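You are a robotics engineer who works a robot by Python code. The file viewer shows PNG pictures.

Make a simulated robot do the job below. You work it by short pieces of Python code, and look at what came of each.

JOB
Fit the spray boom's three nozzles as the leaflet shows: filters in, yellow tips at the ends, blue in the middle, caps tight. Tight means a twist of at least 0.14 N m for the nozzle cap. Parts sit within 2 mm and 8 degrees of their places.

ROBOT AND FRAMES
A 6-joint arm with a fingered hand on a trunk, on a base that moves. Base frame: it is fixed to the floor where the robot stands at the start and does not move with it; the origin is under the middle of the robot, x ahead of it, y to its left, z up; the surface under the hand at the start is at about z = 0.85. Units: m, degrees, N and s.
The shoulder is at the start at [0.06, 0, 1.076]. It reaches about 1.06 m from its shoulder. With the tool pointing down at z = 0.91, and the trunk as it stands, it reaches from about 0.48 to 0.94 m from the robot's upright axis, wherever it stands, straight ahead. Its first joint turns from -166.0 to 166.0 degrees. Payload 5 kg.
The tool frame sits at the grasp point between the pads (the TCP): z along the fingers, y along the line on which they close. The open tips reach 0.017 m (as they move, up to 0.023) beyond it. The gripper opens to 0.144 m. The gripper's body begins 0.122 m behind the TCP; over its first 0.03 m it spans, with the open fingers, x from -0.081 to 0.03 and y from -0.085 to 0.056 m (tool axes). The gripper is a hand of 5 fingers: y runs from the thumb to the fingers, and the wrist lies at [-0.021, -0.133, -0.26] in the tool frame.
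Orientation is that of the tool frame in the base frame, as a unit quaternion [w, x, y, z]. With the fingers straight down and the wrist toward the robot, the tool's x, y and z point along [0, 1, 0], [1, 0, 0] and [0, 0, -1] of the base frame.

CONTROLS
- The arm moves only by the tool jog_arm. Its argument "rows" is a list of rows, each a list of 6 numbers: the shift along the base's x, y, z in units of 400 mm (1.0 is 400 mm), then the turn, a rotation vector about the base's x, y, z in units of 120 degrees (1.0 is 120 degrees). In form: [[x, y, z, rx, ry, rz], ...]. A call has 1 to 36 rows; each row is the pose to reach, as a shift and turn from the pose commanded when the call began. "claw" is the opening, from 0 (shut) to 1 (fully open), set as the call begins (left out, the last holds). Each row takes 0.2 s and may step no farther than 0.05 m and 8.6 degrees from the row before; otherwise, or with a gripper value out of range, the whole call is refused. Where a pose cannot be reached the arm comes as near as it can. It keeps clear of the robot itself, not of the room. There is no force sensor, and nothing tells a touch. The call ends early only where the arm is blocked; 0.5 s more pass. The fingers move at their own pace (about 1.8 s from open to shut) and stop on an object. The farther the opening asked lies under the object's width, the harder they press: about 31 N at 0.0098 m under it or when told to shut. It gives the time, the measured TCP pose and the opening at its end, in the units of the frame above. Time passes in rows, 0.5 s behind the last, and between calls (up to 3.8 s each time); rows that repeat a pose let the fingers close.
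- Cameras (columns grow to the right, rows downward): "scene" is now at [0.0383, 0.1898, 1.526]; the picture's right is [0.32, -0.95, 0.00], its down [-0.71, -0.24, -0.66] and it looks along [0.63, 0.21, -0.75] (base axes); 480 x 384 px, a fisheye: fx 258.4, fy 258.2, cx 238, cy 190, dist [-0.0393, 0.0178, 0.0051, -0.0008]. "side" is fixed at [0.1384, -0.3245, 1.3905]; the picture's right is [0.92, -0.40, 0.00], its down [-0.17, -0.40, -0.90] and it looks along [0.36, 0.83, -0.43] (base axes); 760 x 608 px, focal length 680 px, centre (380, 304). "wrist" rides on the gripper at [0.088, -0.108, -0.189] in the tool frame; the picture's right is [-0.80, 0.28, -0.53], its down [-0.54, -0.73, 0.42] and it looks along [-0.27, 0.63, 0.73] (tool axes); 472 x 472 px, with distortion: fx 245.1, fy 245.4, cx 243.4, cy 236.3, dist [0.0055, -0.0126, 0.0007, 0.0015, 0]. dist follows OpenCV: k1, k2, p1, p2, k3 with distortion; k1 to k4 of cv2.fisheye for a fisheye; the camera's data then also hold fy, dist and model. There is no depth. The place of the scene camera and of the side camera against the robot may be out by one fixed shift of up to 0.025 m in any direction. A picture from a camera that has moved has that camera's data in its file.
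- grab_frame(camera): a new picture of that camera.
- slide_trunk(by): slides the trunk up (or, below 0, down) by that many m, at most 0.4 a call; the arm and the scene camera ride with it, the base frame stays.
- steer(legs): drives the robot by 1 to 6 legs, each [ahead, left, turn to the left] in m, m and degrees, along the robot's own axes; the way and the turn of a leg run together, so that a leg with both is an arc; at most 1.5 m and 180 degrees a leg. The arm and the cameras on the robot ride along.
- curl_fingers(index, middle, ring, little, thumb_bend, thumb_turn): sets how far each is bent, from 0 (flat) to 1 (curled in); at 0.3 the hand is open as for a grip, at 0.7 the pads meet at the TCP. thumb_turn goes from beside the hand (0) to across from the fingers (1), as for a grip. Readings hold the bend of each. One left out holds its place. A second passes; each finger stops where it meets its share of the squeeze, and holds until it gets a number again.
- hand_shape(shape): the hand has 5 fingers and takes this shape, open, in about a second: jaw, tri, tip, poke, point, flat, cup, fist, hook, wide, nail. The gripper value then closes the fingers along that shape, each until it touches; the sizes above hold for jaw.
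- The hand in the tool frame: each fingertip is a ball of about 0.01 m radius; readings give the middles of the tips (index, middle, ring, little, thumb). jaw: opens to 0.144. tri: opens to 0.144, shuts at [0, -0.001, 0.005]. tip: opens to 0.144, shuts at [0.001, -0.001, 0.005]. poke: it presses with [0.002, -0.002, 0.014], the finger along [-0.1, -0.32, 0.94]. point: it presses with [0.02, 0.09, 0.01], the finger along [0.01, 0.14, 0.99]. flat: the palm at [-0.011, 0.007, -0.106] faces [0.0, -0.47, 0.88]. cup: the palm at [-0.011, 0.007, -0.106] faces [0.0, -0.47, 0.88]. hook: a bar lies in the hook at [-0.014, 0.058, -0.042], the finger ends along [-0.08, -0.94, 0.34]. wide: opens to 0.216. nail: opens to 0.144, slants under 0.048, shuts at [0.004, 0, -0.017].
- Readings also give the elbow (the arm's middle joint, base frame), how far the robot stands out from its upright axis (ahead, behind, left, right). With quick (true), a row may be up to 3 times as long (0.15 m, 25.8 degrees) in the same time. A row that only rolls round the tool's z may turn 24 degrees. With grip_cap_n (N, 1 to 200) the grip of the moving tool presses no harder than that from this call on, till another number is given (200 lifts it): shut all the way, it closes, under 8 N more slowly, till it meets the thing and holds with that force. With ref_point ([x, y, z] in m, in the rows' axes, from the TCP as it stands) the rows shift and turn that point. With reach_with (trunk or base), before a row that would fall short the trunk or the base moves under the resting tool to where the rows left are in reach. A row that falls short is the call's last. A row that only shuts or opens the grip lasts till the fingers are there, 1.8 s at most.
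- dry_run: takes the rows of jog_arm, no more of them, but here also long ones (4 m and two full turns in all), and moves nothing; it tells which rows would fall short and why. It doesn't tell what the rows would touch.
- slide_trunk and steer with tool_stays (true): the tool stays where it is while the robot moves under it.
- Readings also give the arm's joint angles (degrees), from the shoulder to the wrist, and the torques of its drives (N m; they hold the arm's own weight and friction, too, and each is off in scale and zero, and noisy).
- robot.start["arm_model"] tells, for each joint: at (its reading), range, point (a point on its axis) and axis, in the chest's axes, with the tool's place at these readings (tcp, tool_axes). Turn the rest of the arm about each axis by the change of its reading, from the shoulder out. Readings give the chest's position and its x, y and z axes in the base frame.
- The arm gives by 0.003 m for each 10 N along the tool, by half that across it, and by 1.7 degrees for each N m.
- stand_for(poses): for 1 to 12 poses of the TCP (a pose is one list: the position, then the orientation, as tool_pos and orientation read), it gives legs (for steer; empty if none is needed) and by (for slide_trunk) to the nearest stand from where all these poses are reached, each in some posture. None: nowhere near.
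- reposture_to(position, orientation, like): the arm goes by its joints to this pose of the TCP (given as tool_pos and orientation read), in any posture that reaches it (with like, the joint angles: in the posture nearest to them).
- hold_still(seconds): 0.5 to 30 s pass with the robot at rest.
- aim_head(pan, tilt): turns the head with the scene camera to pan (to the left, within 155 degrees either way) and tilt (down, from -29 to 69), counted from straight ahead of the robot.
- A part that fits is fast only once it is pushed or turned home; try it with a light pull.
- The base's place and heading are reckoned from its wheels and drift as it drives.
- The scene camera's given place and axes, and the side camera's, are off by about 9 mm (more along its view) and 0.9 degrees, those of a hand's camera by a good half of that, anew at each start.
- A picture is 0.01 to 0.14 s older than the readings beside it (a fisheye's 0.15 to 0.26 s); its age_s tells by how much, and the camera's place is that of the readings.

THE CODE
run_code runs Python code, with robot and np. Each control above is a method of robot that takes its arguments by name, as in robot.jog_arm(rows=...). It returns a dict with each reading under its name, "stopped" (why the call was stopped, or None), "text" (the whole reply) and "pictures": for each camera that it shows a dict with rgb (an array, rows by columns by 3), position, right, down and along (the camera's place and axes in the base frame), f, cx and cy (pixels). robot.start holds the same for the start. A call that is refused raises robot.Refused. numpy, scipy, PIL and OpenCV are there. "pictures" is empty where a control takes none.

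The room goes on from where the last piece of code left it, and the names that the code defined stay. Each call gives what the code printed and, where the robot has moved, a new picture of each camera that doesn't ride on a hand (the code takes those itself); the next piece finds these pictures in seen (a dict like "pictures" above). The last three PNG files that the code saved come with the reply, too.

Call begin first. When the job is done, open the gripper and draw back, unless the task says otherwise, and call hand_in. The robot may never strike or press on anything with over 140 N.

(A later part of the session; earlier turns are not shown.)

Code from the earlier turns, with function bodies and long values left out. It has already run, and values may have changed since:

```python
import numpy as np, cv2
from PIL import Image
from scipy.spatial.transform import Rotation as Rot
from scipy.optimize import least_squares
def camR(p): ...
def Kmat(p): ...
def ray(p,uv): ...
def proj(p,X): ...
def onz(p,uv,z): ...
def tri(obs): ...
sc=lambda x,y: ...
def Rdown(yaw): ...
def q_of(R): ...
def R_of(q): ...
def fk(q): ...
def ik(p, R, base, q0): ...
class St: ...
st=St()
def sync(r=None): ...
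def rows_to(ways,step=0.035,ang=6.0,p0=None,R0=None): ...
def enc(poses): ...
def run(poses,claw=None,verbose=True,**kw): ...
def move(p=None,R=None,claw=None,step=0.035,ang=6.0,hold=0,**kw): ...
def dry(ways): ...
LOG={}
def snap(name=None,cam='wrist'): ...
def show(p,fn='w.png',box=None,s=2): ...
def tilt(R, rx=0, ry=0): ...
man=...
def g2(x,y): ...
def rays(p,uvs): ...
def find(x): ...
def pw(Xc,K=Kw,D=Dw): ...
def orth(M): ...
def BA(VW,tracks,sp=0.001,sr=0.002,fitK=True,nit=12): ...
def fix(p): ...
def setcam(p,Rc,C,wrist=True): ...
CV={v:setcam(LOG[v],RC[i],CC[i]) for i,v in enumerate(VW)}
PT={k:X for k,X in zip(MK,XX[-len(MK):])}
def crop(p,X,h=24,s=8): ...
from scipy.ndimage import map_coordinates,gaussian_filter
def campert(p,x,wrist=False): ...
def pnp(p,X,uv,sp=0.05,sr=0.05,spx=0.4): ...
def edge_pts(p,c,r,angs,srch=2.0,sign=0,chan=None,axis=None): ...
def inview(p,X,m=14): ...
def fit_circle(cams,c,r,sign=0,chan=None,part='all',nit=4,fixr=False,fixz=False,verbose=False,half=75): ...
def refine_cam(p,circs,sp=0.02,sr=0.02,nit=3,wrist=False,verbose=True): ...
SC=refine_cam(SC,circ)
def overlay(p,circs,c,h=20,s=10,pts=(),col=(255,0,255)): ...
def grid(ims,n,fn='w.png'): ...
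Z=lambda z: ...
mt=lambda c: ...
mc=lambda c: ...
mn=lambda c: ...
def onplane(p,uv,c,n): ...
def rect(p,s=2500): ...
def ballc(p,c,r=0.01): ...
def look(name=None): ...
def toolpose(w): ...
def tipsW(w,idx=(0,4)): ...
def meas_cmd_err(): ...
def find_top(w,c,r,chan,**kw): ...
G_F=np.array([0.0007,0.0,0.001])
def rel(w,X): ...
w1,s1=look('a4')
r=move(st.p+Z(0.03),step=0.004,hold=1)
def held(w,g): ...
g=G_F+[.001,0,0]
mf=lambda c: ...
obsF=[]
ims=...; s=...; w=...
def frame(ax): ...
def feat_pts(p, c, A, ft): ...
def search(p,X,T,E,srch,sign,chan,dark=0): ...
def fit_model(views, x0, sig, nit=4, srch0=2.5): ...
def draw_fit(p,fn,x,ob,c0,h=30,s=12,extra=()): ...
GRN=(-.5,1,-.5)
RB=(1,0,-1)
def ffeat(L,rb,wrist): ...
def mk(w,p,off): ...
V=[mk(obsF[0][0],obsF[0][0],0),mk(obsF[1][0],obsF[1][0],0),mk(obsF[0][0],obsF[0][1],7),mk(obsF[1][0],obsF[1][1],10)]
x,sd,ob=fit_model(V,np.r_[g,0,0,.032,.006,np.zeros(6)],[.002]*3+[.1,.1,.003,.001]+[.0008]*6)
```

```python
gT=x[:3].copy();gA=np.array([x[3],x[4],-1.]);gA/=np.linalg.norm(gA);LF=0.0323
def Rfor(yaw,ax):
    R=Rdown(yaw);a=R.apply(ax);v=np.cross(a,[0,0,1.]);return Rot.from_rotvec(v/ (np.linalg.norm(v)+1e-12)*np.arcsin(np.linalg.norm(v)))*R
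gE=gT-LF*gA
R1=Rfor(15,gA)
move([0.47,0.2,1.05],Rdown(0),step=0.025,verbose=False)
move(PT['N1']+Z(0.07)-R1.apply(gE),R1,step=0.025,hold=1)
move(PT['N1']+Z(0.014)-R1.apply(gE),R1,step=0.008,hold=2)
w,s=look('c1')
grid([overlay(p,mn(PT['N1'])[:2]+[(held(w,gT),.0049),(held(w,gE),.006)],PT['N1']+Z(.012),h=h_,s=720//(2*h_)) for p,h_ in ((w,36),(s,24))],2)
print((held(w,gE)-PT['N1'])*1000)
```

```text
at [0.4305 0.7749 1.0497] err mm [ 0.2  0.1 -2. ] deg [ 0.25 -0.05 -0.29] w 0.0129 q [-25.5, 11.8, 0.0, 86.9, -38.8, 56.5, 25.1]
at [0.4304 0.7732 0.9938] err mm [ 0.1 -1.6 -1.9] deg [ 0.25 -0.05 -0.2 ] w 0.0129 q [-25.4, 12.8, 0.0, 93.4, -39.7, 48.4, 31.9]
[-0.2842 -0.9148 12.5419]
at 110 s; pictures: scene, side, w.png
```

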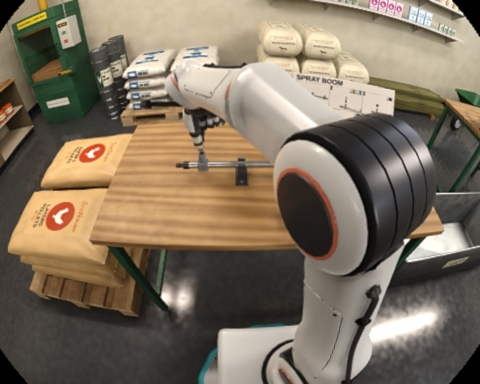

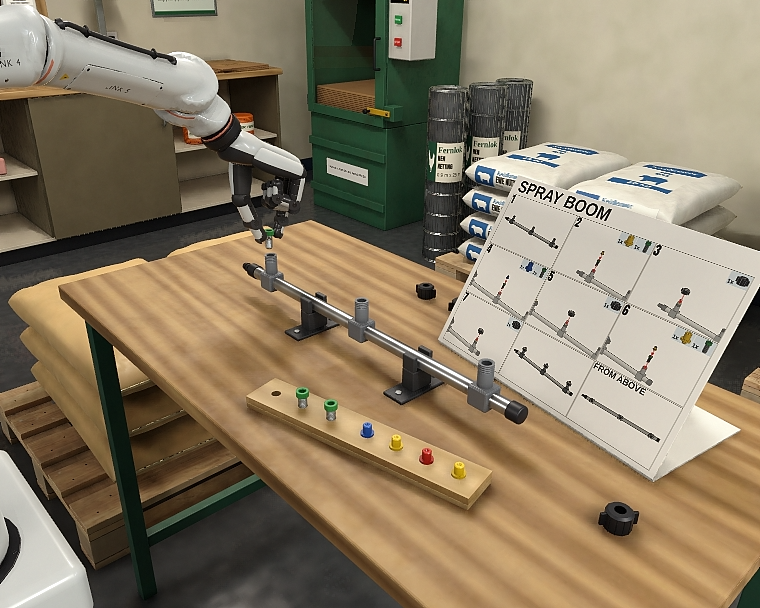

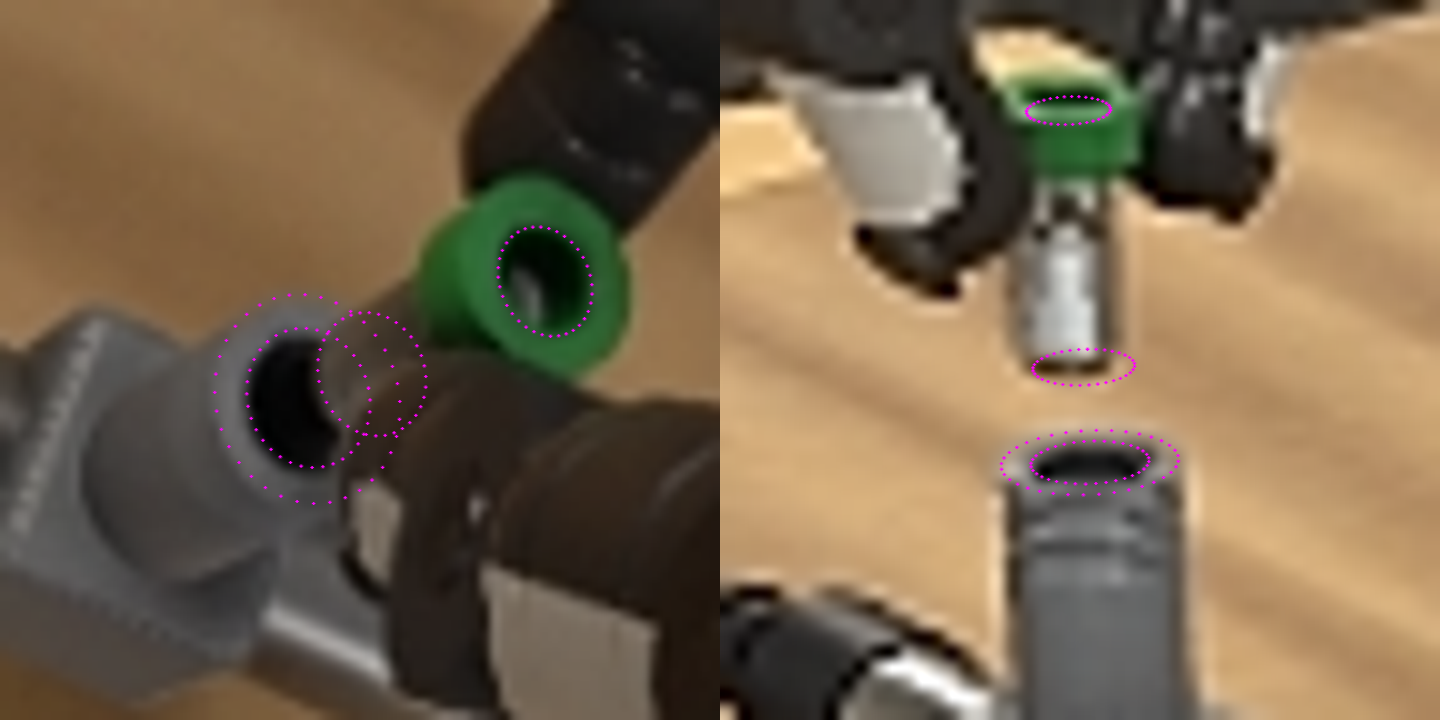

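```python
LUM=(.33,.34,.33)
def ffeat2(wrist):
    L=LF;rb=.0061
    if wrist: return [('c',0,.0049,0,345,24,1,(0,1,0)),('c',0,.009,-80,80,11,-1,GRN),('c',-.008,.009,110,200,6,-1,GRN),('l',-.021,-L+.003,rb,1,6,1,(1,0,0),0),('c',-L,rb-.0003,140,200,6,0,LUM,0)]
    return [('c',0,.0049,0,330,12,1,(0,1,0)),('c',0,.009,-60,60,7,-1,GRN),('c',-.008,.009,140,220,5,-1,GRN),('l',-.019,-L+.002,rb,1,8,1,RB,0),('l',-.019,-L+.002,rb,-1,8,1,RB,0),('c',-L,rb-.0003,125,235,7,1,RB,0)]
def nfeat(wrist,bore=True):
    f=[('l',-.004,-.03,.0105,1,10,1,RB,0),('c',0,.0105,60,110,5,1,RB,0)] if wrist else [('l',-.012,-.028,.0105,1,8,1,RB,0),('l',-.012,-.028,.0105,-1,8,1,RB,0)]
    if bore: f+=[('c',0,.007,90,270,19,1,LUM,0) if wrist else ('c',0,.007,0,340,18,1,LUM,0)]
    return f
I3=np.eye(3)
def joint(w,s,N,gT,gA,feat,L,sg=0.001,sa=0.03,bore=True,fn='w.png',hs=(36,24),useN=True):
    tp,Rt=toolpose(w)
    def part(x,wr): return tp+Rt@x[:3]+(0 if wr else x[5:8]),frame(Rt@np.array([x[3],x[4],-1.])),feat(wr)
    V=[(w,lambda x:part(x,True)),(s,lambda x:part(x,False))]
    if useN: V+=[(w,lambda x:(N-x[5:8],I3,nfeat(True,bore))),(s,lambda x:(N+x[8:11],I3,nfeat(False,bore)))]
    x,sd,ob=fit_model(V,np.r_[gT,gA[:2]/-gA[2],np.zeros(6)],[sg]*3+[sa,sa]+[.0008]*3+[.0002]*3,srch0=2.0)
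    c,A,_=part(x,False);a=A[:,2];Nn=N+x[8:11]
    res=dict(gT=x[:3],gA=np.array([x[3],x[4],-1.])/np.linalg.norm([x[3],x[4],1]),top=c-Nn,end=c-L*a-Nn,axis=a,d=x[5:8])
    print('gT',(x[:3]*1000).round(2),'gA',x[3:5].round(3),'d',(x[5:8]*1000).round(2),'| top',(res['top']*1000).round(2),'end',(res['end']*1000).round(2),'tilt',np.degrees(a[:2]).round(1))
    if fn:
        ims=[]
        for i,h in zip((0,1),hs):
            c0=(c+N)/2;im=draw_fit(V[i][0],V[i][1],x,ob[i],c0,h,720//(2*h))
            if useN:
                im2=draw_fit(V[i+2][0],V[i+2][1],x,ob[i+2],c0,h,720//(2*h));base_=overlay(V[i][0],[],c0,h,720//(2*h));m=(im2!=base_).any(2);im[m]=im2[m]
            ims.append(im)
        grid(ims,2,fn)
    return res
res=joint(w,s,PT['N1'],gT,gA,ffeat2,LF)
```

```text
gT [ 2.85 -0.14 -0.64] gA [0.001 0.069] d [0.05 0.32 0.88] | top [-0.76 -0.11 46.88] end [-1.85 -0.18 14.6 ] tilt [1.9 0.1]
at 110 s; pictures: w.png
```

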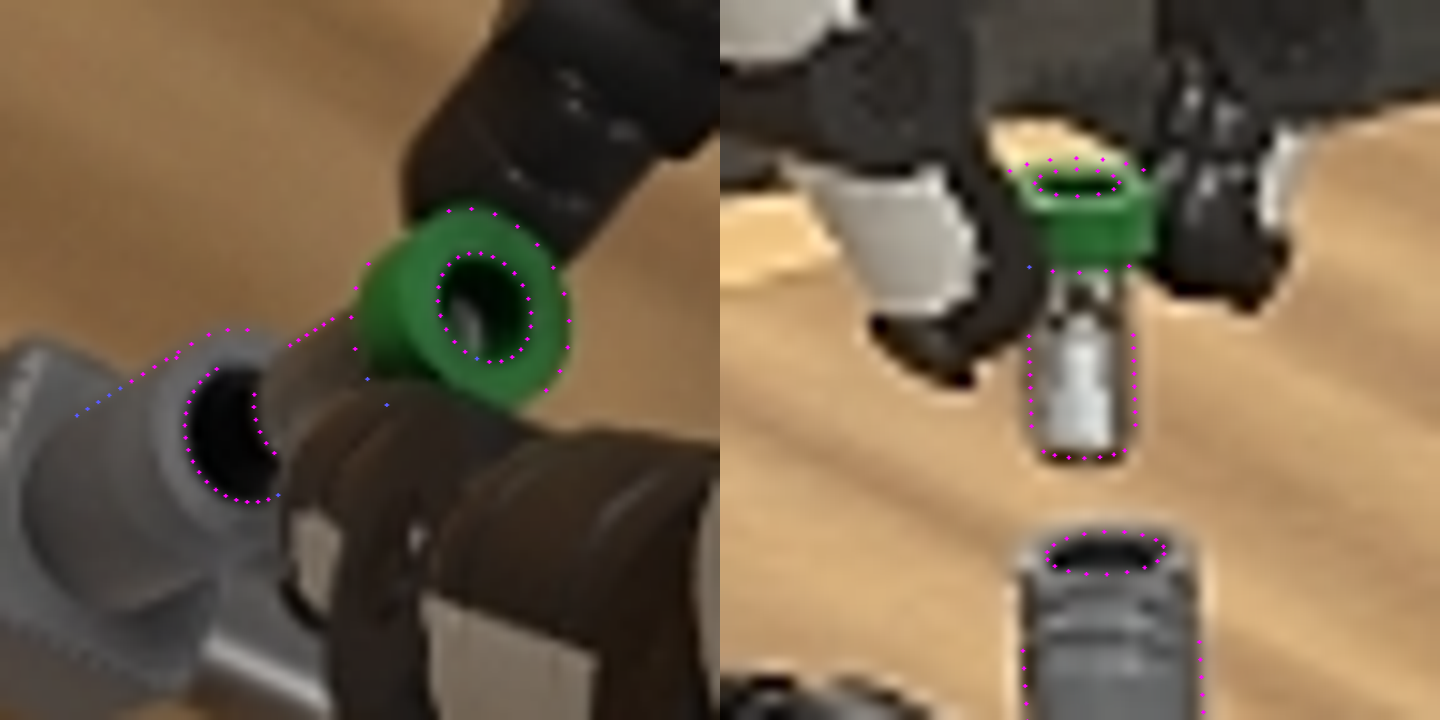

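```python
def ffeat2(wrist):
    L=LF;rb=.0061
    if wrist: return [('c',0,.0049,0,345,24,1,LUM),('c',0,.009,-80,80,11,-1,GRN),('c',-.008,.009,110,200,6,-1,GRN),('l',-.021,-L+.003,rb,1,6,1,LUM,0),('c',-L,rb-.0003,140,200,6,0,LUM,0)]
    return [('c',0,.0049,0,330,12,1,LUM),('c',0,.009,-60,60,5,-1,GRN),('c',-.008,.009,140,220,3,-1,GRN),('l',-.019,-L+.002,rb,1,8,1,LUM,0),('l',-.019,-L+.002,rb,-1,8,1,LUM,0),('c',-L,rb-.0003,125,235,7,1,LUM,0)]
def nfeat(wrist,bore=True):
    f=[('l',-.002,-.02,.0105,1,8,1,RB,0),('c',0,.0105,60,110,5,1,RB,0)] if wrist else [('l',-.002,-.018,.0105,1,8,1,LUM,0),('l',-.002,-.018,.0105,-1,8,1,LUM,0)]
    if bore: f+=[('c',0,.007,90,250,17,1,LUM,0) if wrist else ('c',0,.007,0,340,18,1,LUM,0)]
    return f
res=joint(w,s,PT['N1'],gT,gA,ffeat2,LF,fn=None)
def correct(res,L,zend,tiltgain=1.0,step=0.004,key='end'):
    a=res['axis'];v=np.cross(a,[0,0,1.])*tiltgain;dR=Rot.from_rotvec(v)
    ge=st.R.apply(res['gT']-(L*res['gA'] if key=='end' else 0))
    return move(st.p+ge-dR.apply(ge)+Z(zend)-res[key],dR*st.R,step=step,hold=2)
correct(res,LF,0.005,0.8)
w,s=look('c2');res=joint(w,s,PT['N1'],res['gT'],res['gA'],ffeat2,LF)
```

```text
gT [ 2.82 -0.13 -0.59] gA [0.001 0.07 ] d [0.08 0.3  0.72] | top [-0.68 -0.17 46.67] end [-1.81 -0.25 14.39] tilt [2.  0.1]
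at [0.43   0.7753 0.9848] err mm [-1.2  0.3 -1.5] deg [ 0.03 -0.09 -0.12] w 0.0124 q [-26.0, 12.6, 0.0, 95.6, -42.7, 45.7, 36.4]
gT [ 2.88 -0.18 -0.66] gA [0.005 0.075] d [ 0.15 -0.45  0.34] | top [-0.51  0.71 37.55] end [-0.82  0.39  5.26] tilt [0.6 0.6]
at 112 s; pictures: scene, side, w.png
```

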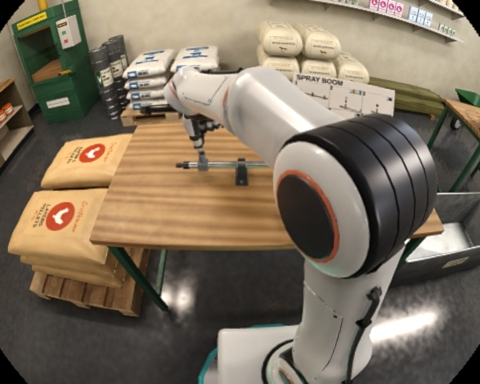

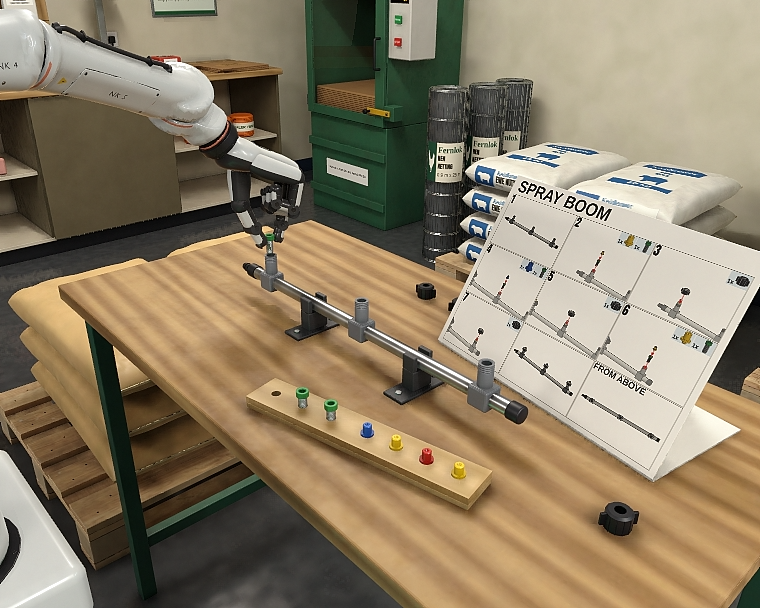

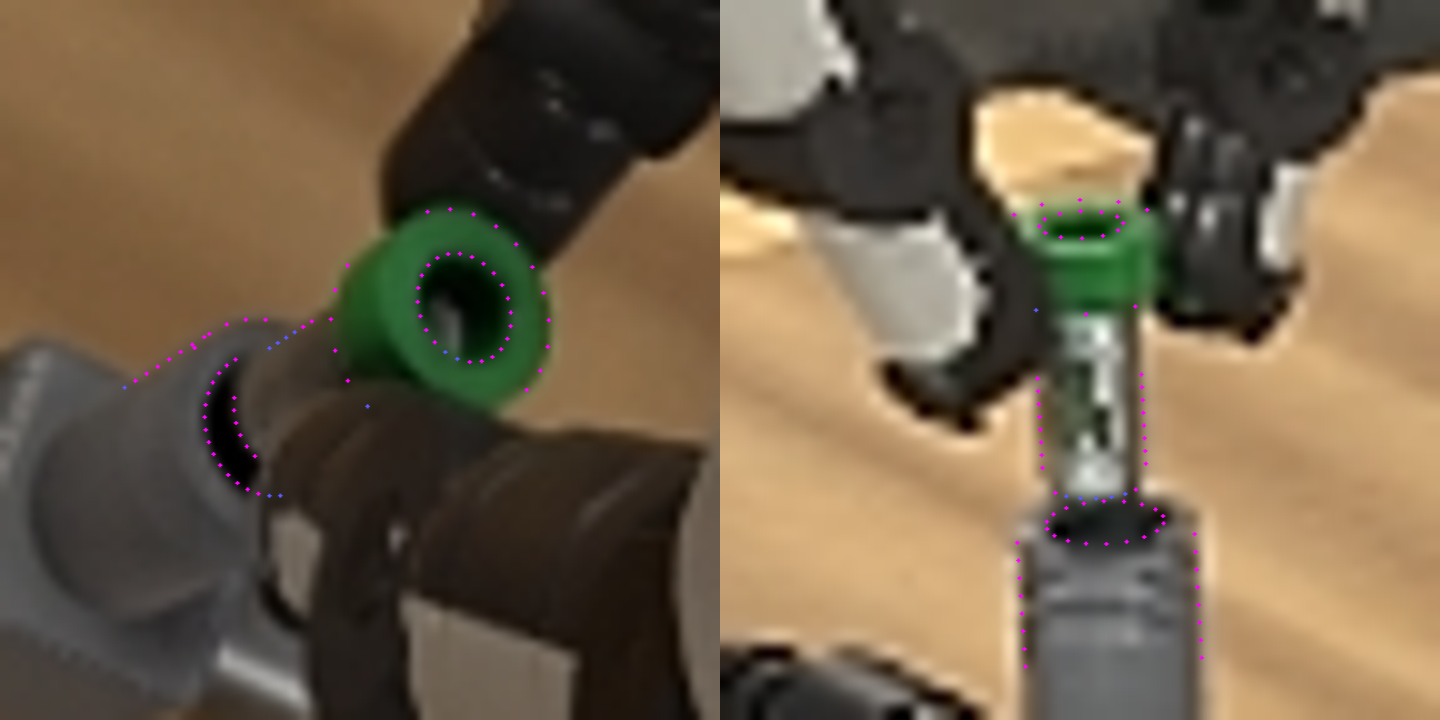

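```python
correct(res,LF,0.002,0.0,step=0.002)
w,s=look('c3');res=joint(w,s,PT['N1'],res['gT'],res['gA'],ffeat2,LF,sg=0.0005,sa=0.01,fn='a.png')
if np.linalg.norm(res['end'][:2])<0.0008:
    correct(res,LF,-0.004,0.0,step=0.0015)
    w,s=look('c4');res=joint(w,s,PT['N1'],res['gT'],res['gA'],ffeat2,LF,sg=0.001,sa=0.02,bore=False)
print(st.last['fingertips'][0],st.last['fingertips'][4])
```

```text
at [0.4315 0.7727 0.9817] err mm [-0.5 -1.9 -1.4] deg [ 0.03 -0.09 -0.12] w 0.0114 q [-25.8, 12.6, 0.0, 96.1, -42.6, 45.1, 36.6]
gT [ 2.98 -1.   -0.08] gA [0.023 0.054] d [-0.48 -0.47  0.63] | top [-0.58 -1.17 34.28] end [-0.1  -1.81  1.99] tilt [-0.9  1.1]
[0.002, 0.014, 0.0062] [0.0002, -0.0203, 0.0046]
at 113 s; pictures: scene, side, a.png
```

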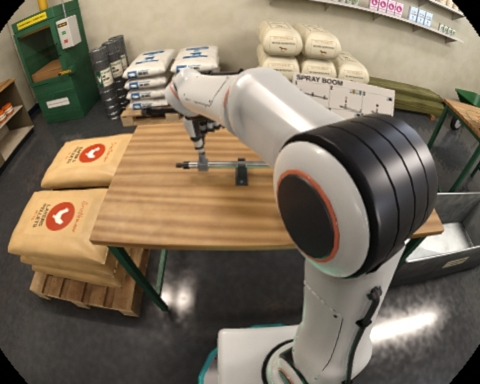

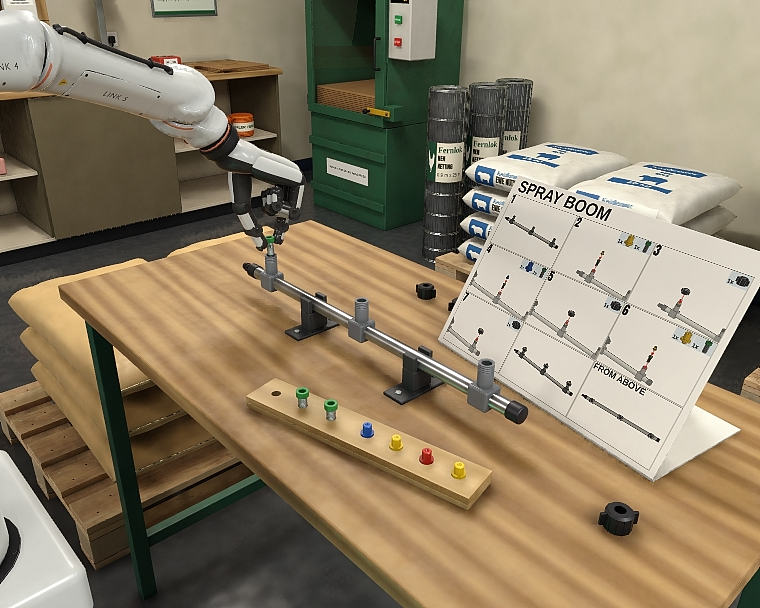

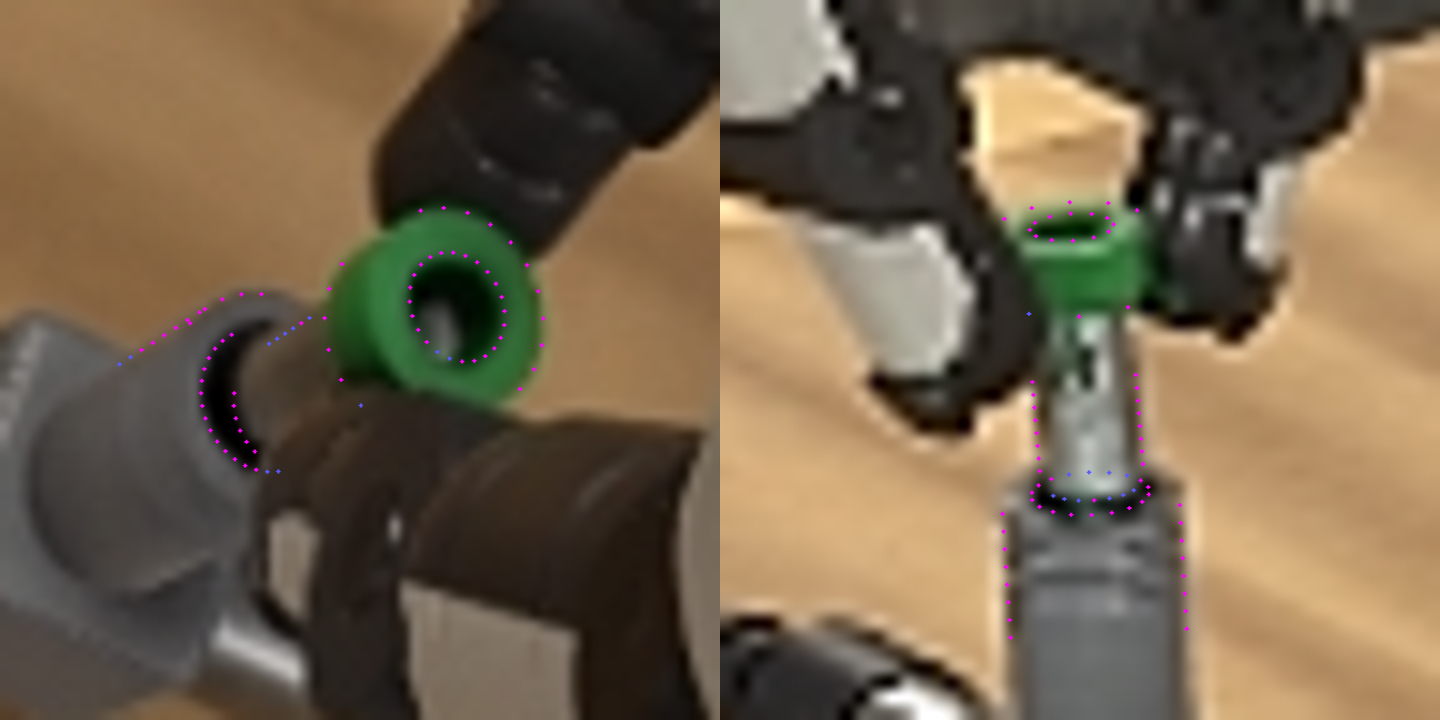

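```python
def vis(fn=None,bore=True):
    global w,s,res
    w,s=look();res=joint(w,s,PT['N1'],res['gT'],res['gA'],ffeat2,LF,sg=0.001,sa=0.02,fn=fn,bore=bore);return res
move(st.p+[0,0.0008,0.002],hold=2);print(st.last['chest position']);vis()
for i in range(3):
    move(hold=2);print(st.last['chest position'],st.last['fingertips'][0],st.last['fingertips'][4]);vis()
```

```text
at [0.4303 0.774  0.9844] err mm [-1.7 -1.4 -0.7] deg [ 0.03 -0.09 -0.12] w 0.0151 q [-25.9, 12.6, 0.0, 95.8, -42.7, 45.5, 36.4]
[-0.1336, 0.3319, 0.9922]
gT [ 3.2  -0.27 -0.82] gA [0.01  0.025] d [-0.37  0.05  0.17] | top [-0.53  0.16 37.04] end [0.8  0.14 4.77] tilt [-2.4  0. ]
at [0.4303 0.774  0.9843] err mm [-1.7 -1.4 -0.8] deg [ 0.03 -0.09 -0.12] w 0.0151 q [-25.9, 12.6, 0.0, 95.8, -42.6, 45.5, 36.4]
[-0.1336, 0.3319, 0.9922] [0.0017, 0.0148, 0.0041] [0.0006, -0.0189, 0.0044]
gT [ 3.26 -0.33 -0.98] gA [0.006 0.02 ] d [-0.33  0.07  0.08] | top [-0.51  0.17 36.99] end [0.95 0.32 4.72] tilt [-2.6 -0.3]
at [0.4303 0.774  0.9843] err mm [-1.7 -1.4 -0.8] deg [ 0.03 -0.09 -0.12] w 0.0151 q [-25.9, 12.6, 0.0, 95.8, -42.7, 45.5, 36.4]
[-0.1336, 0.3319, 0.9922] [0.0017, 0.0148, 0.0041] [0.0006, -0.0189, 0.0044]
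gT [ 3.29 -0.42 -1.03] gA [0.006 0.018] d [-0.3   0.08  0.02] | top [-0.58  0.18 37.  ] end [0.93 0.35 4.74] tilt [-2.7 -0.3]
at [0.4303 0.774  0.9843] err mm [-1.7 -1.4 -0.8] deg [ 0.03 -0.09 -0.12] w 0.0151 q [-25.9, 12.6, 0.0, 95.8, -42.6, 45.5, 36.4]
[-0.1336, 0.3319, 0.9922] [0.0017, 0.0148, 0.0041] [0.0006, -0.0189, 0.0044]
gT [ 3.31 -0.46 -1.1 ] gA [0.007 0.016] d [-0.22  0.07 -0.02] | top [-0.6   0.2  37.01] end [0.97 0.35 4.75] tilt [-2.8 -0.3]
at 115 s; pictures: scene, side
```

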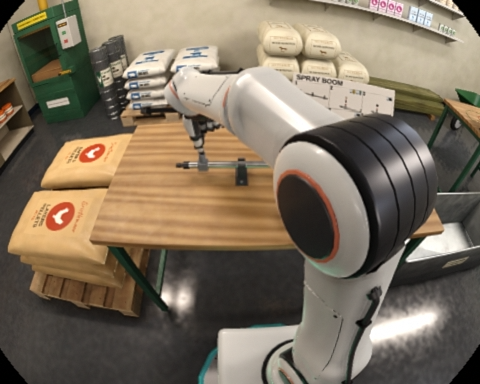

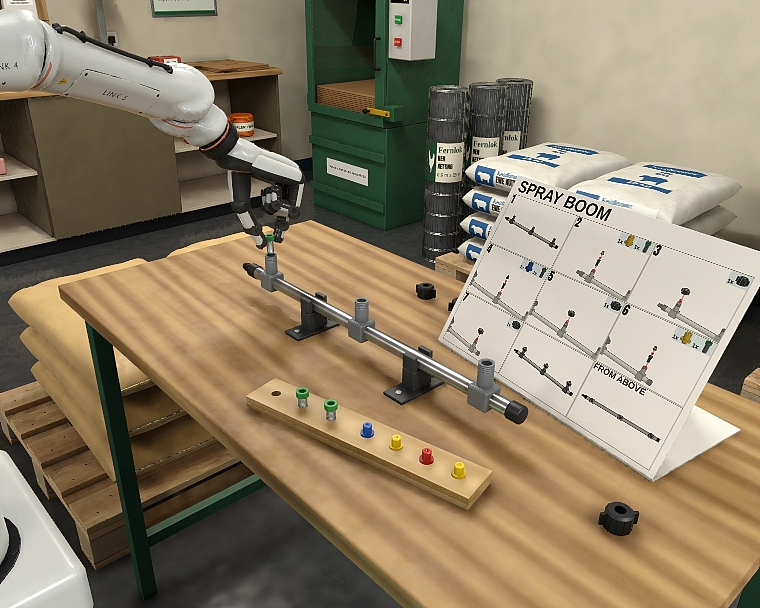

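```python
def corr(res,L,zend,tg=0.0,gain=0.8,step=0.002,key='end',hold=1):
    r2=dict(res);r2[key]=res[key]*[gain,gain,1];a=res['axis'];v=np.cross(a,[0,0,1.])*tg;dR=Rot.from_rotvec(v)
    ge=st.R.apply(res['gT']-(L*res['gA'] if key=='end' else 0))
    return move(st.p+ge-dR.apply(ge)+Z(zend)-r2[key],dR*st.R,step=step,hold=hold)
corr(res,LF,0.003,0.6);vis()
for i in range(5):
    if np.linalg.norm(res['end'][:2])<0.0007 and res['end'][2]<0.0022: break
    corr(res,LF,0.0015,0,0.7);vis('a.png')
if np.linalg.norm(res['end'][:2])<0.0007:
    corr(res,LF,-0.003,0,0.5);vis('w.png',False)
```

```text
at [0.4311 0.7741 0.982 ] err mm [-1.1 -1.1 -1.3] deg [ 0.04 -0.06 -0.05] w 0.0151 q [-25.4, 13.4, 0.0, 94.4, -40.2, 46.9, 33.4]
gT [ 3.53 -0.69 -1.53] gA [0.009 0.014] d [ 0.34 -0.6   0.85] | top [ 0.02  0.5  35.84] end [0.69 0.53 3.54] tilt [-1.2 -0. ]
at [0.4324 0.7748 0.9803] err mm [ 0.7 -0.  -1. ] deg [ 0.04 -0.06 -0.05] w 0.0151 q [-25.4, 13.5, 0.0, 94.6, -40.3, 46.5, 33.8]
gT [ 3.54 -0.75 -1.6 ] gA [0.013 0.022] d [-0.38 -0.13  0.16] | top [-0.1   0.52 33.19] end [0.36 0.35 0.89] tilt [-0.8  0.3]
at [0.4306 0.7735 0.977 ] err mm [-0.9 -1.2 -0.4] deg [ 0.04 -0.06 -0.21] w 0.015 q [-25.3, 13.5, 0.0, 95.1, -40.4, 45.9, 34.3]
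gT [ 3.51 -0.64 -1.3 ] gA [-0.001  0.023] d [ 0.22 -0.63  0.09] | top [-0.08 -0.46 29.15] end [ 0.26 -0.18 -3.15] tilt [-0.6 -0.5]
at 117 s; pictures: scene, side, a.png, w.png
```

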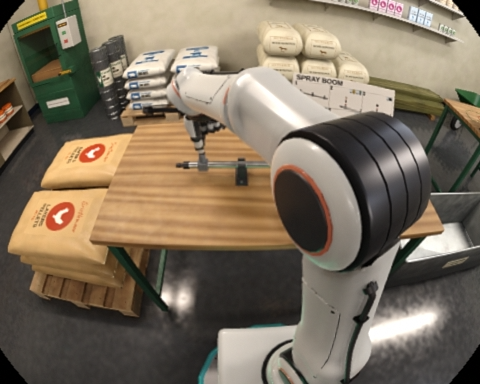

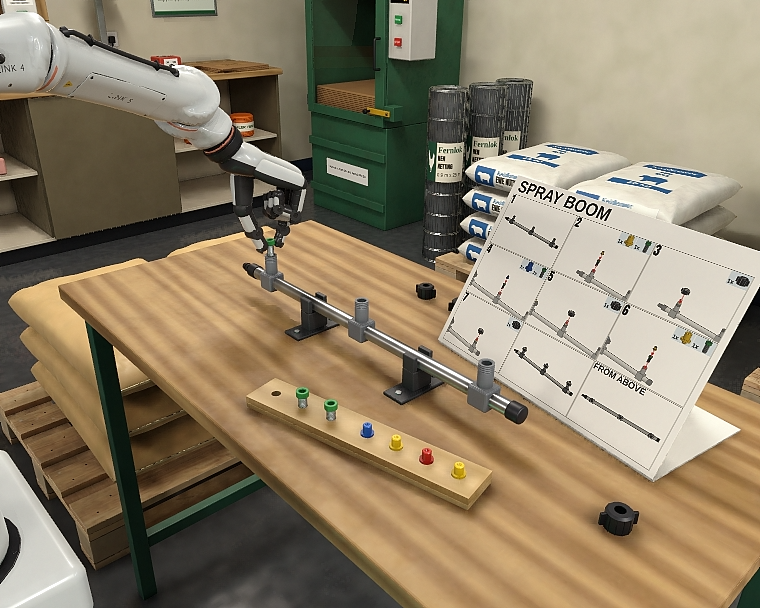

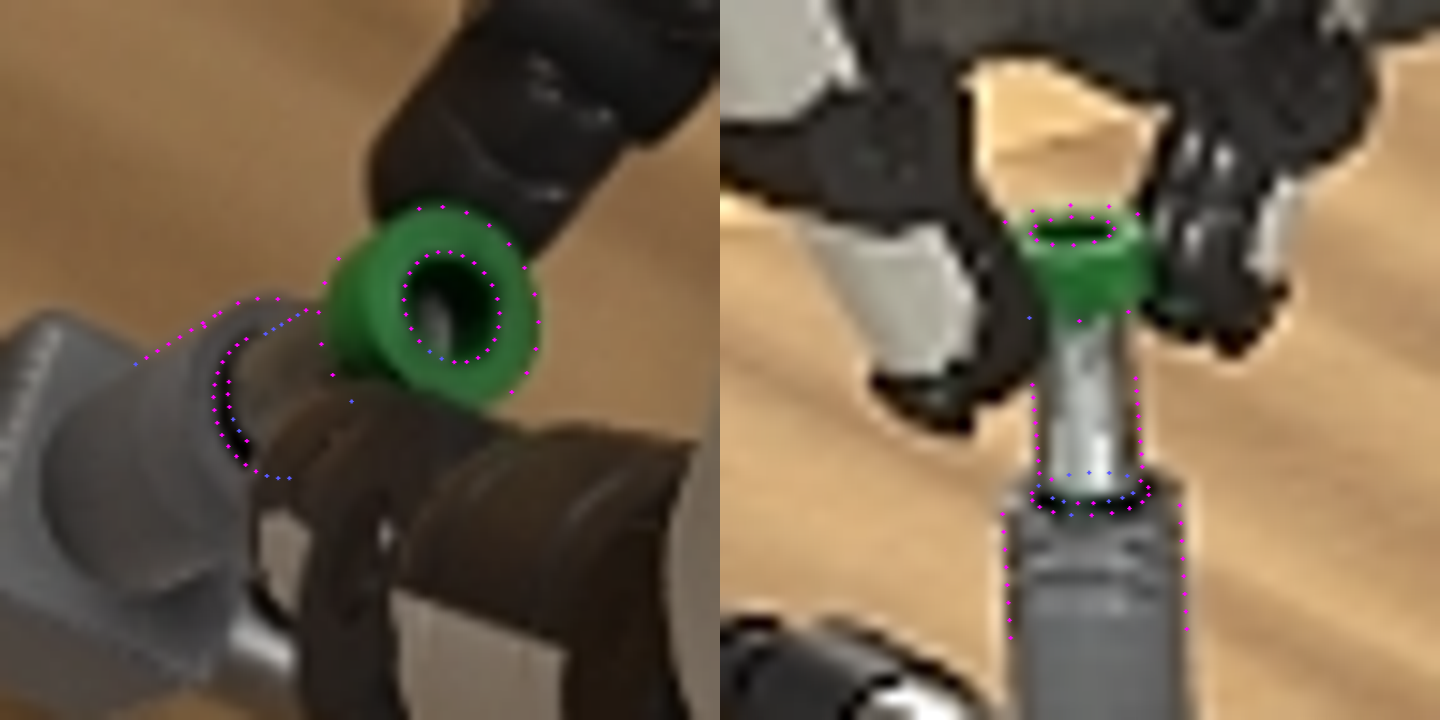

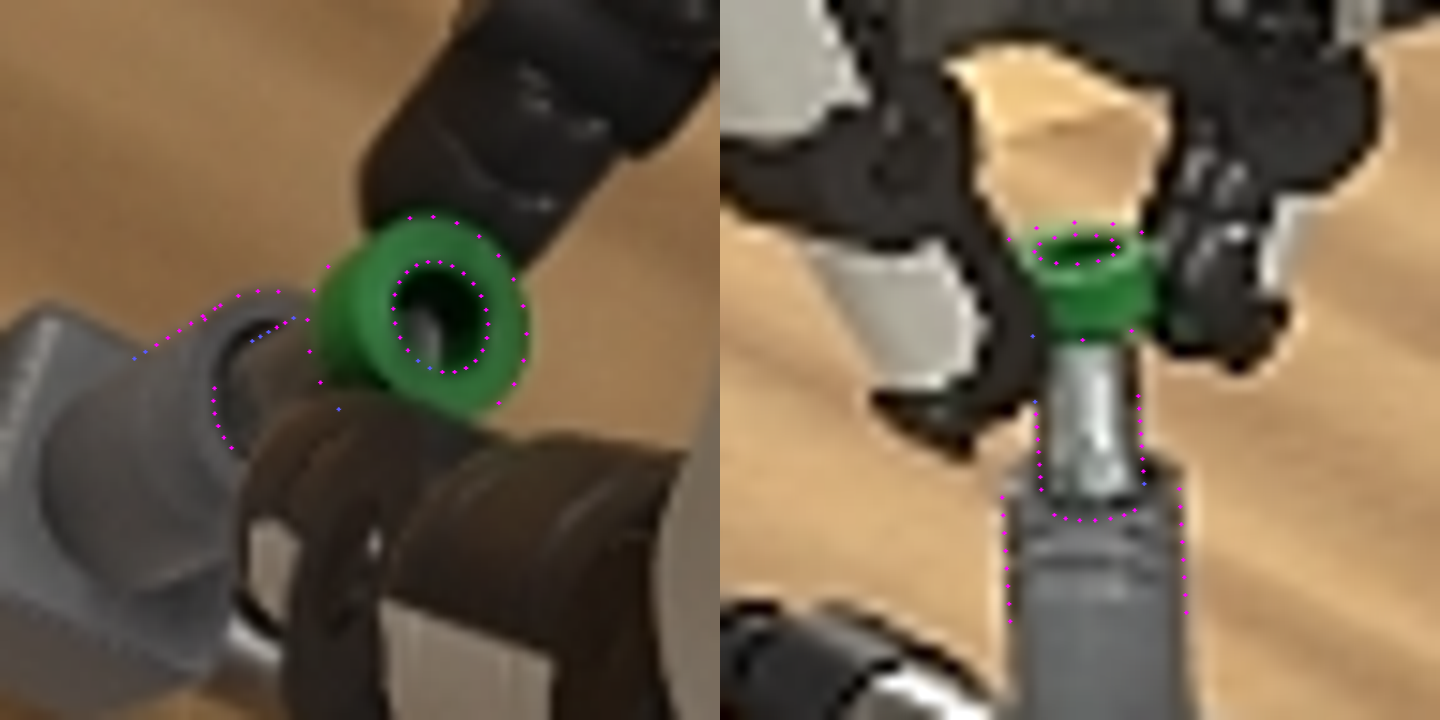

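```python
def ffeat3(wrist):
    return [('c',0,.0049,0,345,24,1,LUM),('c',0,.009,-80,80,11,-1,GRN),('c',-.008,.009,130,200,5,-1,GRN)]
def vis2(N,fn=None):
    global w,s,res
    w,s=look();res=joint(w,s,N,res['gT'],res['gA'],ffeat3,LF,sg=0.001,sa=0.005,fn=fn,bore=False);return res
corr(res,LF,0.020,0,0.5,key='top');vis2(PT['N1'])
corr(res,LF,0.012,0,0.5,key='top');vis2(PT['N1'],'w.png')
```

```text
at [0.4304 0.773  0.9684] err mm [-1.1 -1.9  0.2] deg [ 0.04 -0.06 -0.05] w 0.0129 q [-25.4, 13.9, 0.0, 95.9, -40.9, 44.7, 35.7]
gT [ 3.35 -0.02 -0.88] gA [0.    0.023] d [ 0.42  0.68 -0.31] | top [ 0.09  0.49 19.81] end [  0.42   0.69 -12.49] tilt [-0.6 -0.4]
at [0.4294 0.7736 0.9612] err mm [-2.1 -1.1  0.8] deg [ 0.04 -0.06 -0.05] w 0.0129 q [-25.4, 14.2, 0.0, 96.6, -41.2, 43.8, 36.7]
gT [ 3.2   0.18 -0.62] gA [0.002 0.024] d [0.33 0.12 0.11] | top [-0.15  0.35 12.64] end [  0.2    0.52 -19.65] tilt [-0.6 -0.3]
at 120 s; pictures: scene, side, w.png
```

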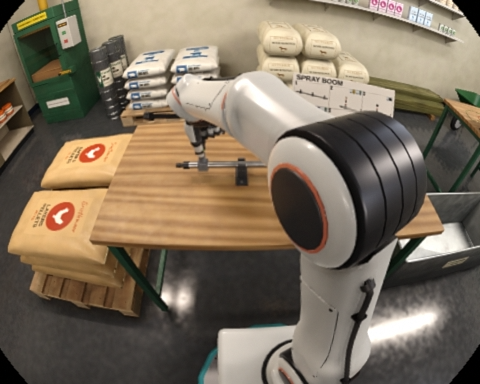

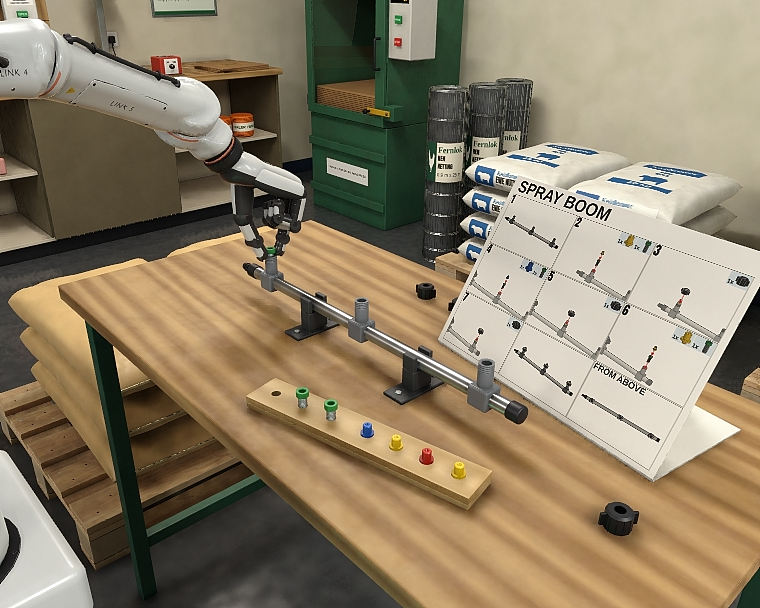

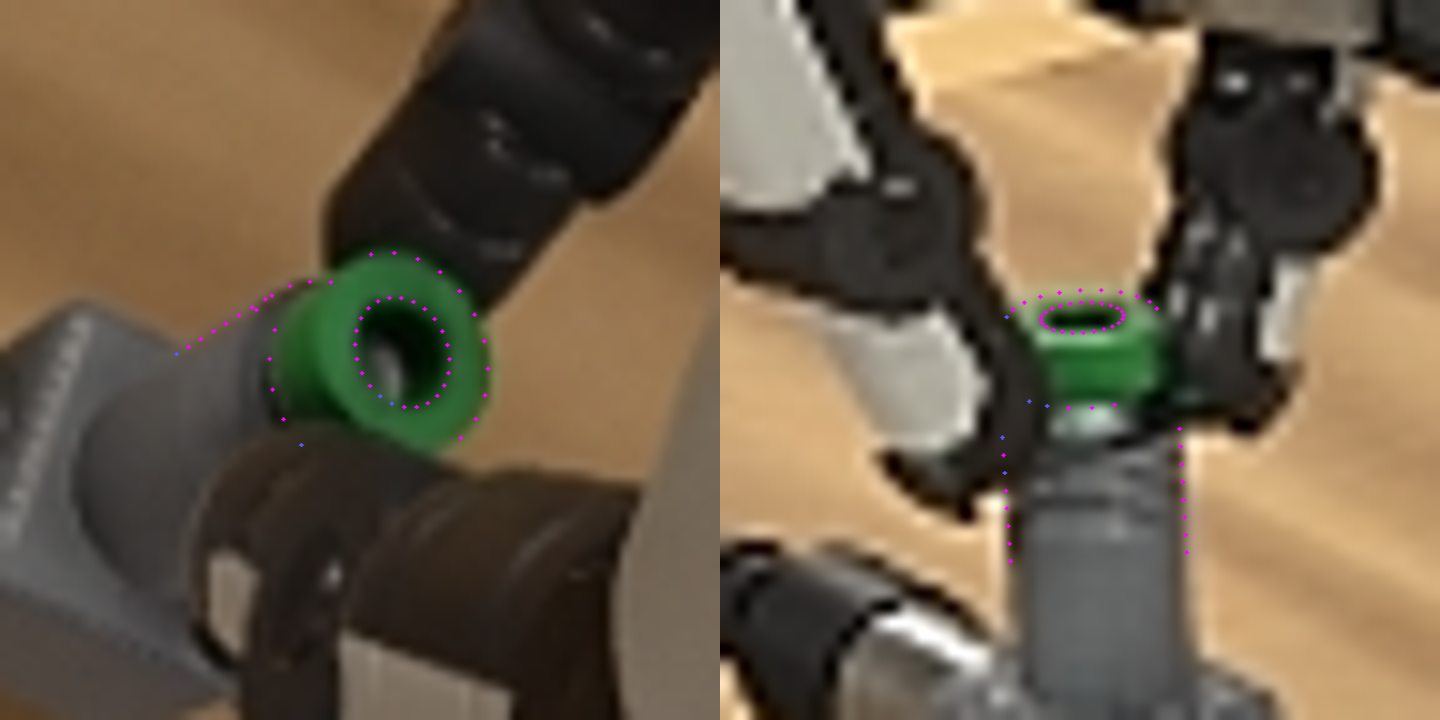

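```python
move(claw=0.24,hold=3)
move(st.p+Z(0.04),step=0.008,hold=2)
w,s=look('d1')
def fit_static(w,s,c0,feat,N=None,fn='w.png',sig=0.002,sa=0.03):
    V=[(w,lambda x:(x[:3]-x[5:8],frame(np.array([x[3],x[4],1.])),feat(True))),(s,lambda x:(x[:3],frame(np.array([x[3],x[4],1.])),feat(False)))]
    if N is not None: V+=[(w,lambda x:(N-x[5:8],I3,nfeat(True,False)))]
    x,sd,ob=fit_model(V,np.r_[c0,0,0,0,0,0],[sig]*3+[sa,sa]+[.0006]*3)
    if fn: grid([draw_fit(V[i][0],V[i][1],x,ob[i],x[:3]-Z(.006),h,720//(2*h)) for i,h in ((0,30),(1,24))],2,fn)
    return x[:3],x[3:5],x[5:8]
c,a,d=fit_static(w,s,PT['N1']+Z(.008),ffeat3,PT['N1']);print((c-PT['N1'])*1000,np.degrees(a),d*1000)
```

```text
at [0.4295 0.7737 0.9609] err mm [-2.  -1.   0.5] deg [ 0.04 -0.06 -0.21] w 0.0358 q [-25.4, 14.2, 0.0, 96.6, -41.2, 43.7, 36.7]
at [0.4318 0.7742 0.9986] err mm [ 0.3 -0.5 -1.8] deg [ 0.04 -0.06 -0.21] w 0.0358 q [-25.4, 12.9, 0.0, 92.7, -39.7, 49.1, 31.3]
[-0.3025 -0.0046  8.2436] [-0.6433  1.2332] [ 0.2422 -0.6238  0.3562]
at 123 s; pictures: scene, side, w.png
```

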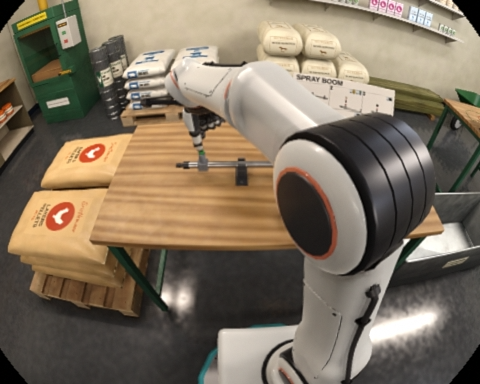

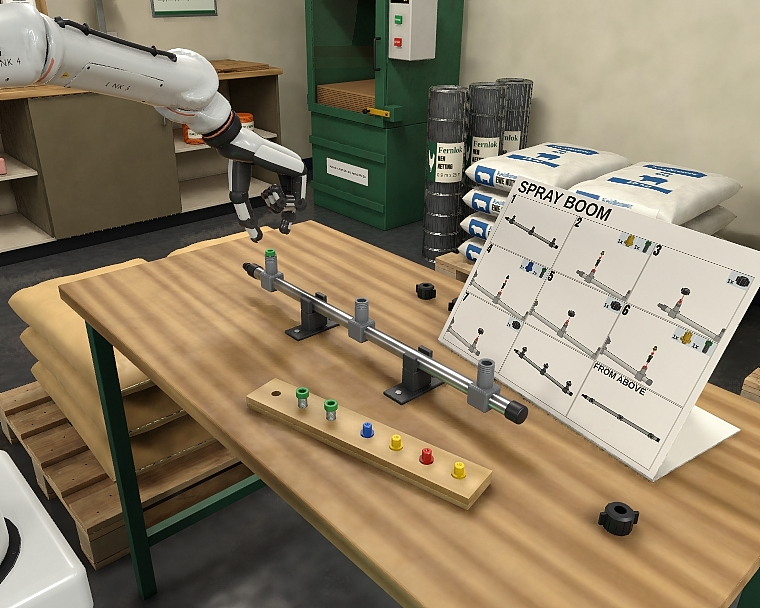

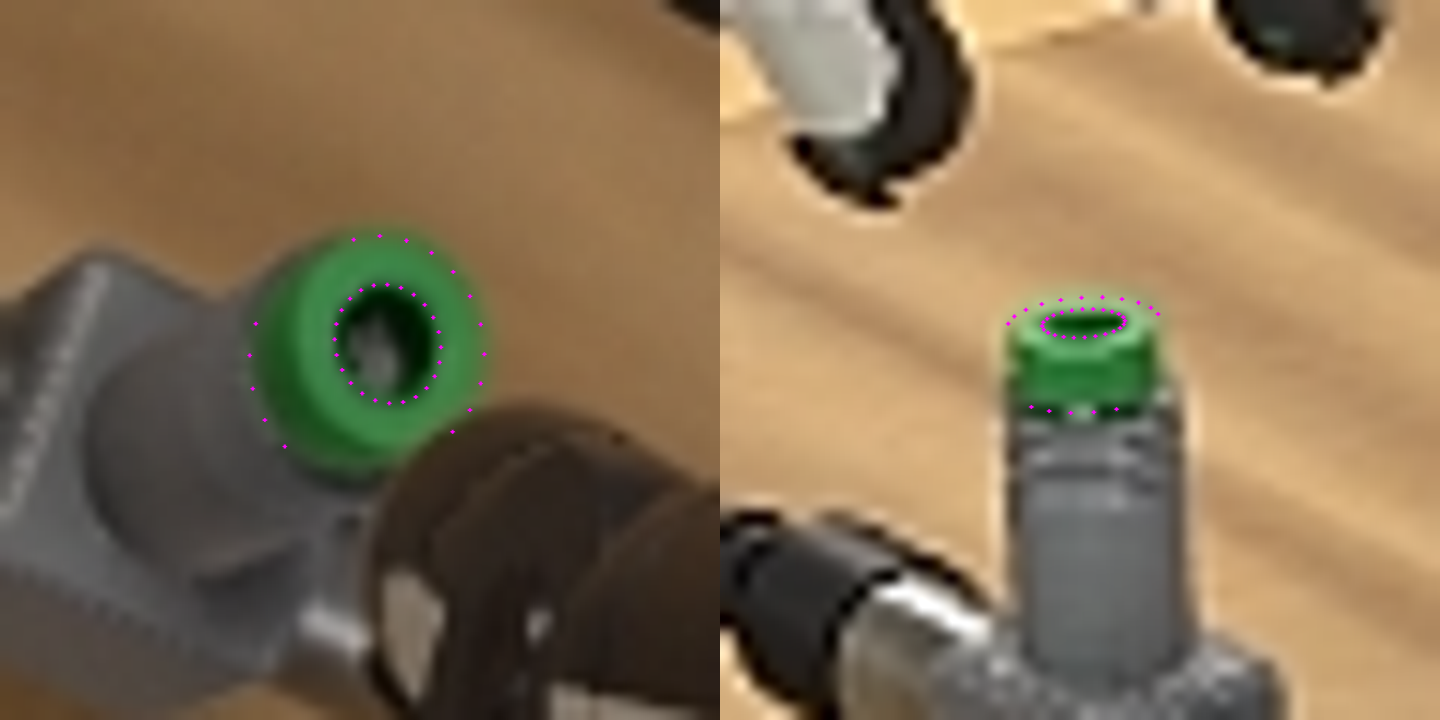

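```python
FT1=c.copy()
w_,s_=obsF[1];tp,Rt=toolpose(w_)
c0=mk(w_,s_,10)[1](np.r_[2.1892,0.1407,0.447,4.1334,34.7406,32.2633,6.0952,-0.3138,0.3815,0.2577,-0.2828,0.5184,-0.1337]/1000)[0]
tp2=tp+np.array([-0.2828,0.5184,-0.1337])/1000
Y,Zz=np.meshgrid(np.arange(-.04,.04,1e-4),np.arange(-.025,.03,1e-4))
X=tp2+np.stack([0*Y+0.001,Y,Zz],-1)@Rt.T
uv=proj(s_,X.reshape(-1,3)).reshape(Y.shape+(2,)).astype(np.float32)
im=cv2.remap(s_['rgb'],uv[...,0],uv[...,1],cv2.INTER_CUBIC)
for k in range(0,800,50): cv2.line(im,(k,0),(k,549),(0,255,255) if k==400 else (120,120,255),1)
for k in range(0,550,50): cv2.line(im,(0,k),(799,k),(0,255,255) if k==250 else (120,120,255),1)
print(w_['tips'][[0,4]])
Image.fromarray(im).save('a.png')
# tip geometry from the blue and red tips
def tfeat(col,x,top=True):
    rn,rf,h1,h2=x
    return [('c',0,rn-.0003,-70,70,9,-1,col),('c',-h2,rf,110,250,11,-1,col),('l',-h1,-h2,rf,1,2,-1,col),('l',-h1,-h2,rf,-1,2,-1,col),('l',-.002,-.005,rn,1,3,-1,col),('l',-.002,-.005,rn,-1,3,-1,col)]
BLU=(-1,0,1);RED=(.5,-1,0);YEL=(.5,.5,-1.2)
out=[]
for k,col in (('B',BLU),('R',RED),('Y1',YEL),('Y2',YEL)):
    cams=[SC,SC]+[CV[v] for v in man[k] if inview(CV[v],PT[k]) and ray(CV[v],proj(CV[v],PT[k]))[1][2]>-0.86]
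    V=[(p,lambda x,col=col:(x[:3],I3,tfeat(col,x[3:]))) for p in cams]
    x,sd,ob=fit_model(V,np.r_[PT[k],.006,.009,.012,.0145],[.002]*3+[.001]*4);print(k,len(cams),x*1000);PT[k]=x[:3]
    out+=[draw_fit(V[i][0],V[i][1],x,ob[i],x[:3]-Z(.007),16,12) for i in (0,-1)]
grid(out,4)
w_,s_=look();h=fit_circle([SC,fix(LOG['a5'])],np.array([0.3438,0.4607,0.867]),.007,1,LUM);print('tray hole',h)
```

```text
[[ 0.0007  0.0156  0.0062]
 [ 0.0006 -0.0179  0.0037]]
B 2 [425.8532 323.4763 880.469    5.7187   8.5648  12.      14.16  ]
R 2 [471.5837 245.4572 880.5939   5.9096   8.9945  12.      14.0361]
Y1 2 [448.1178 283.3389 880.2658   5.8517   8.9308  12.      12.8348]
Y2 2 [494.3485 206.5559 881.0249   5.9863   8.9112  11.9999  14.0728]
tray hole [0.3437 0.4607 0.8663 0.0068]
at 123 s; pictures: a.png, w.png
```

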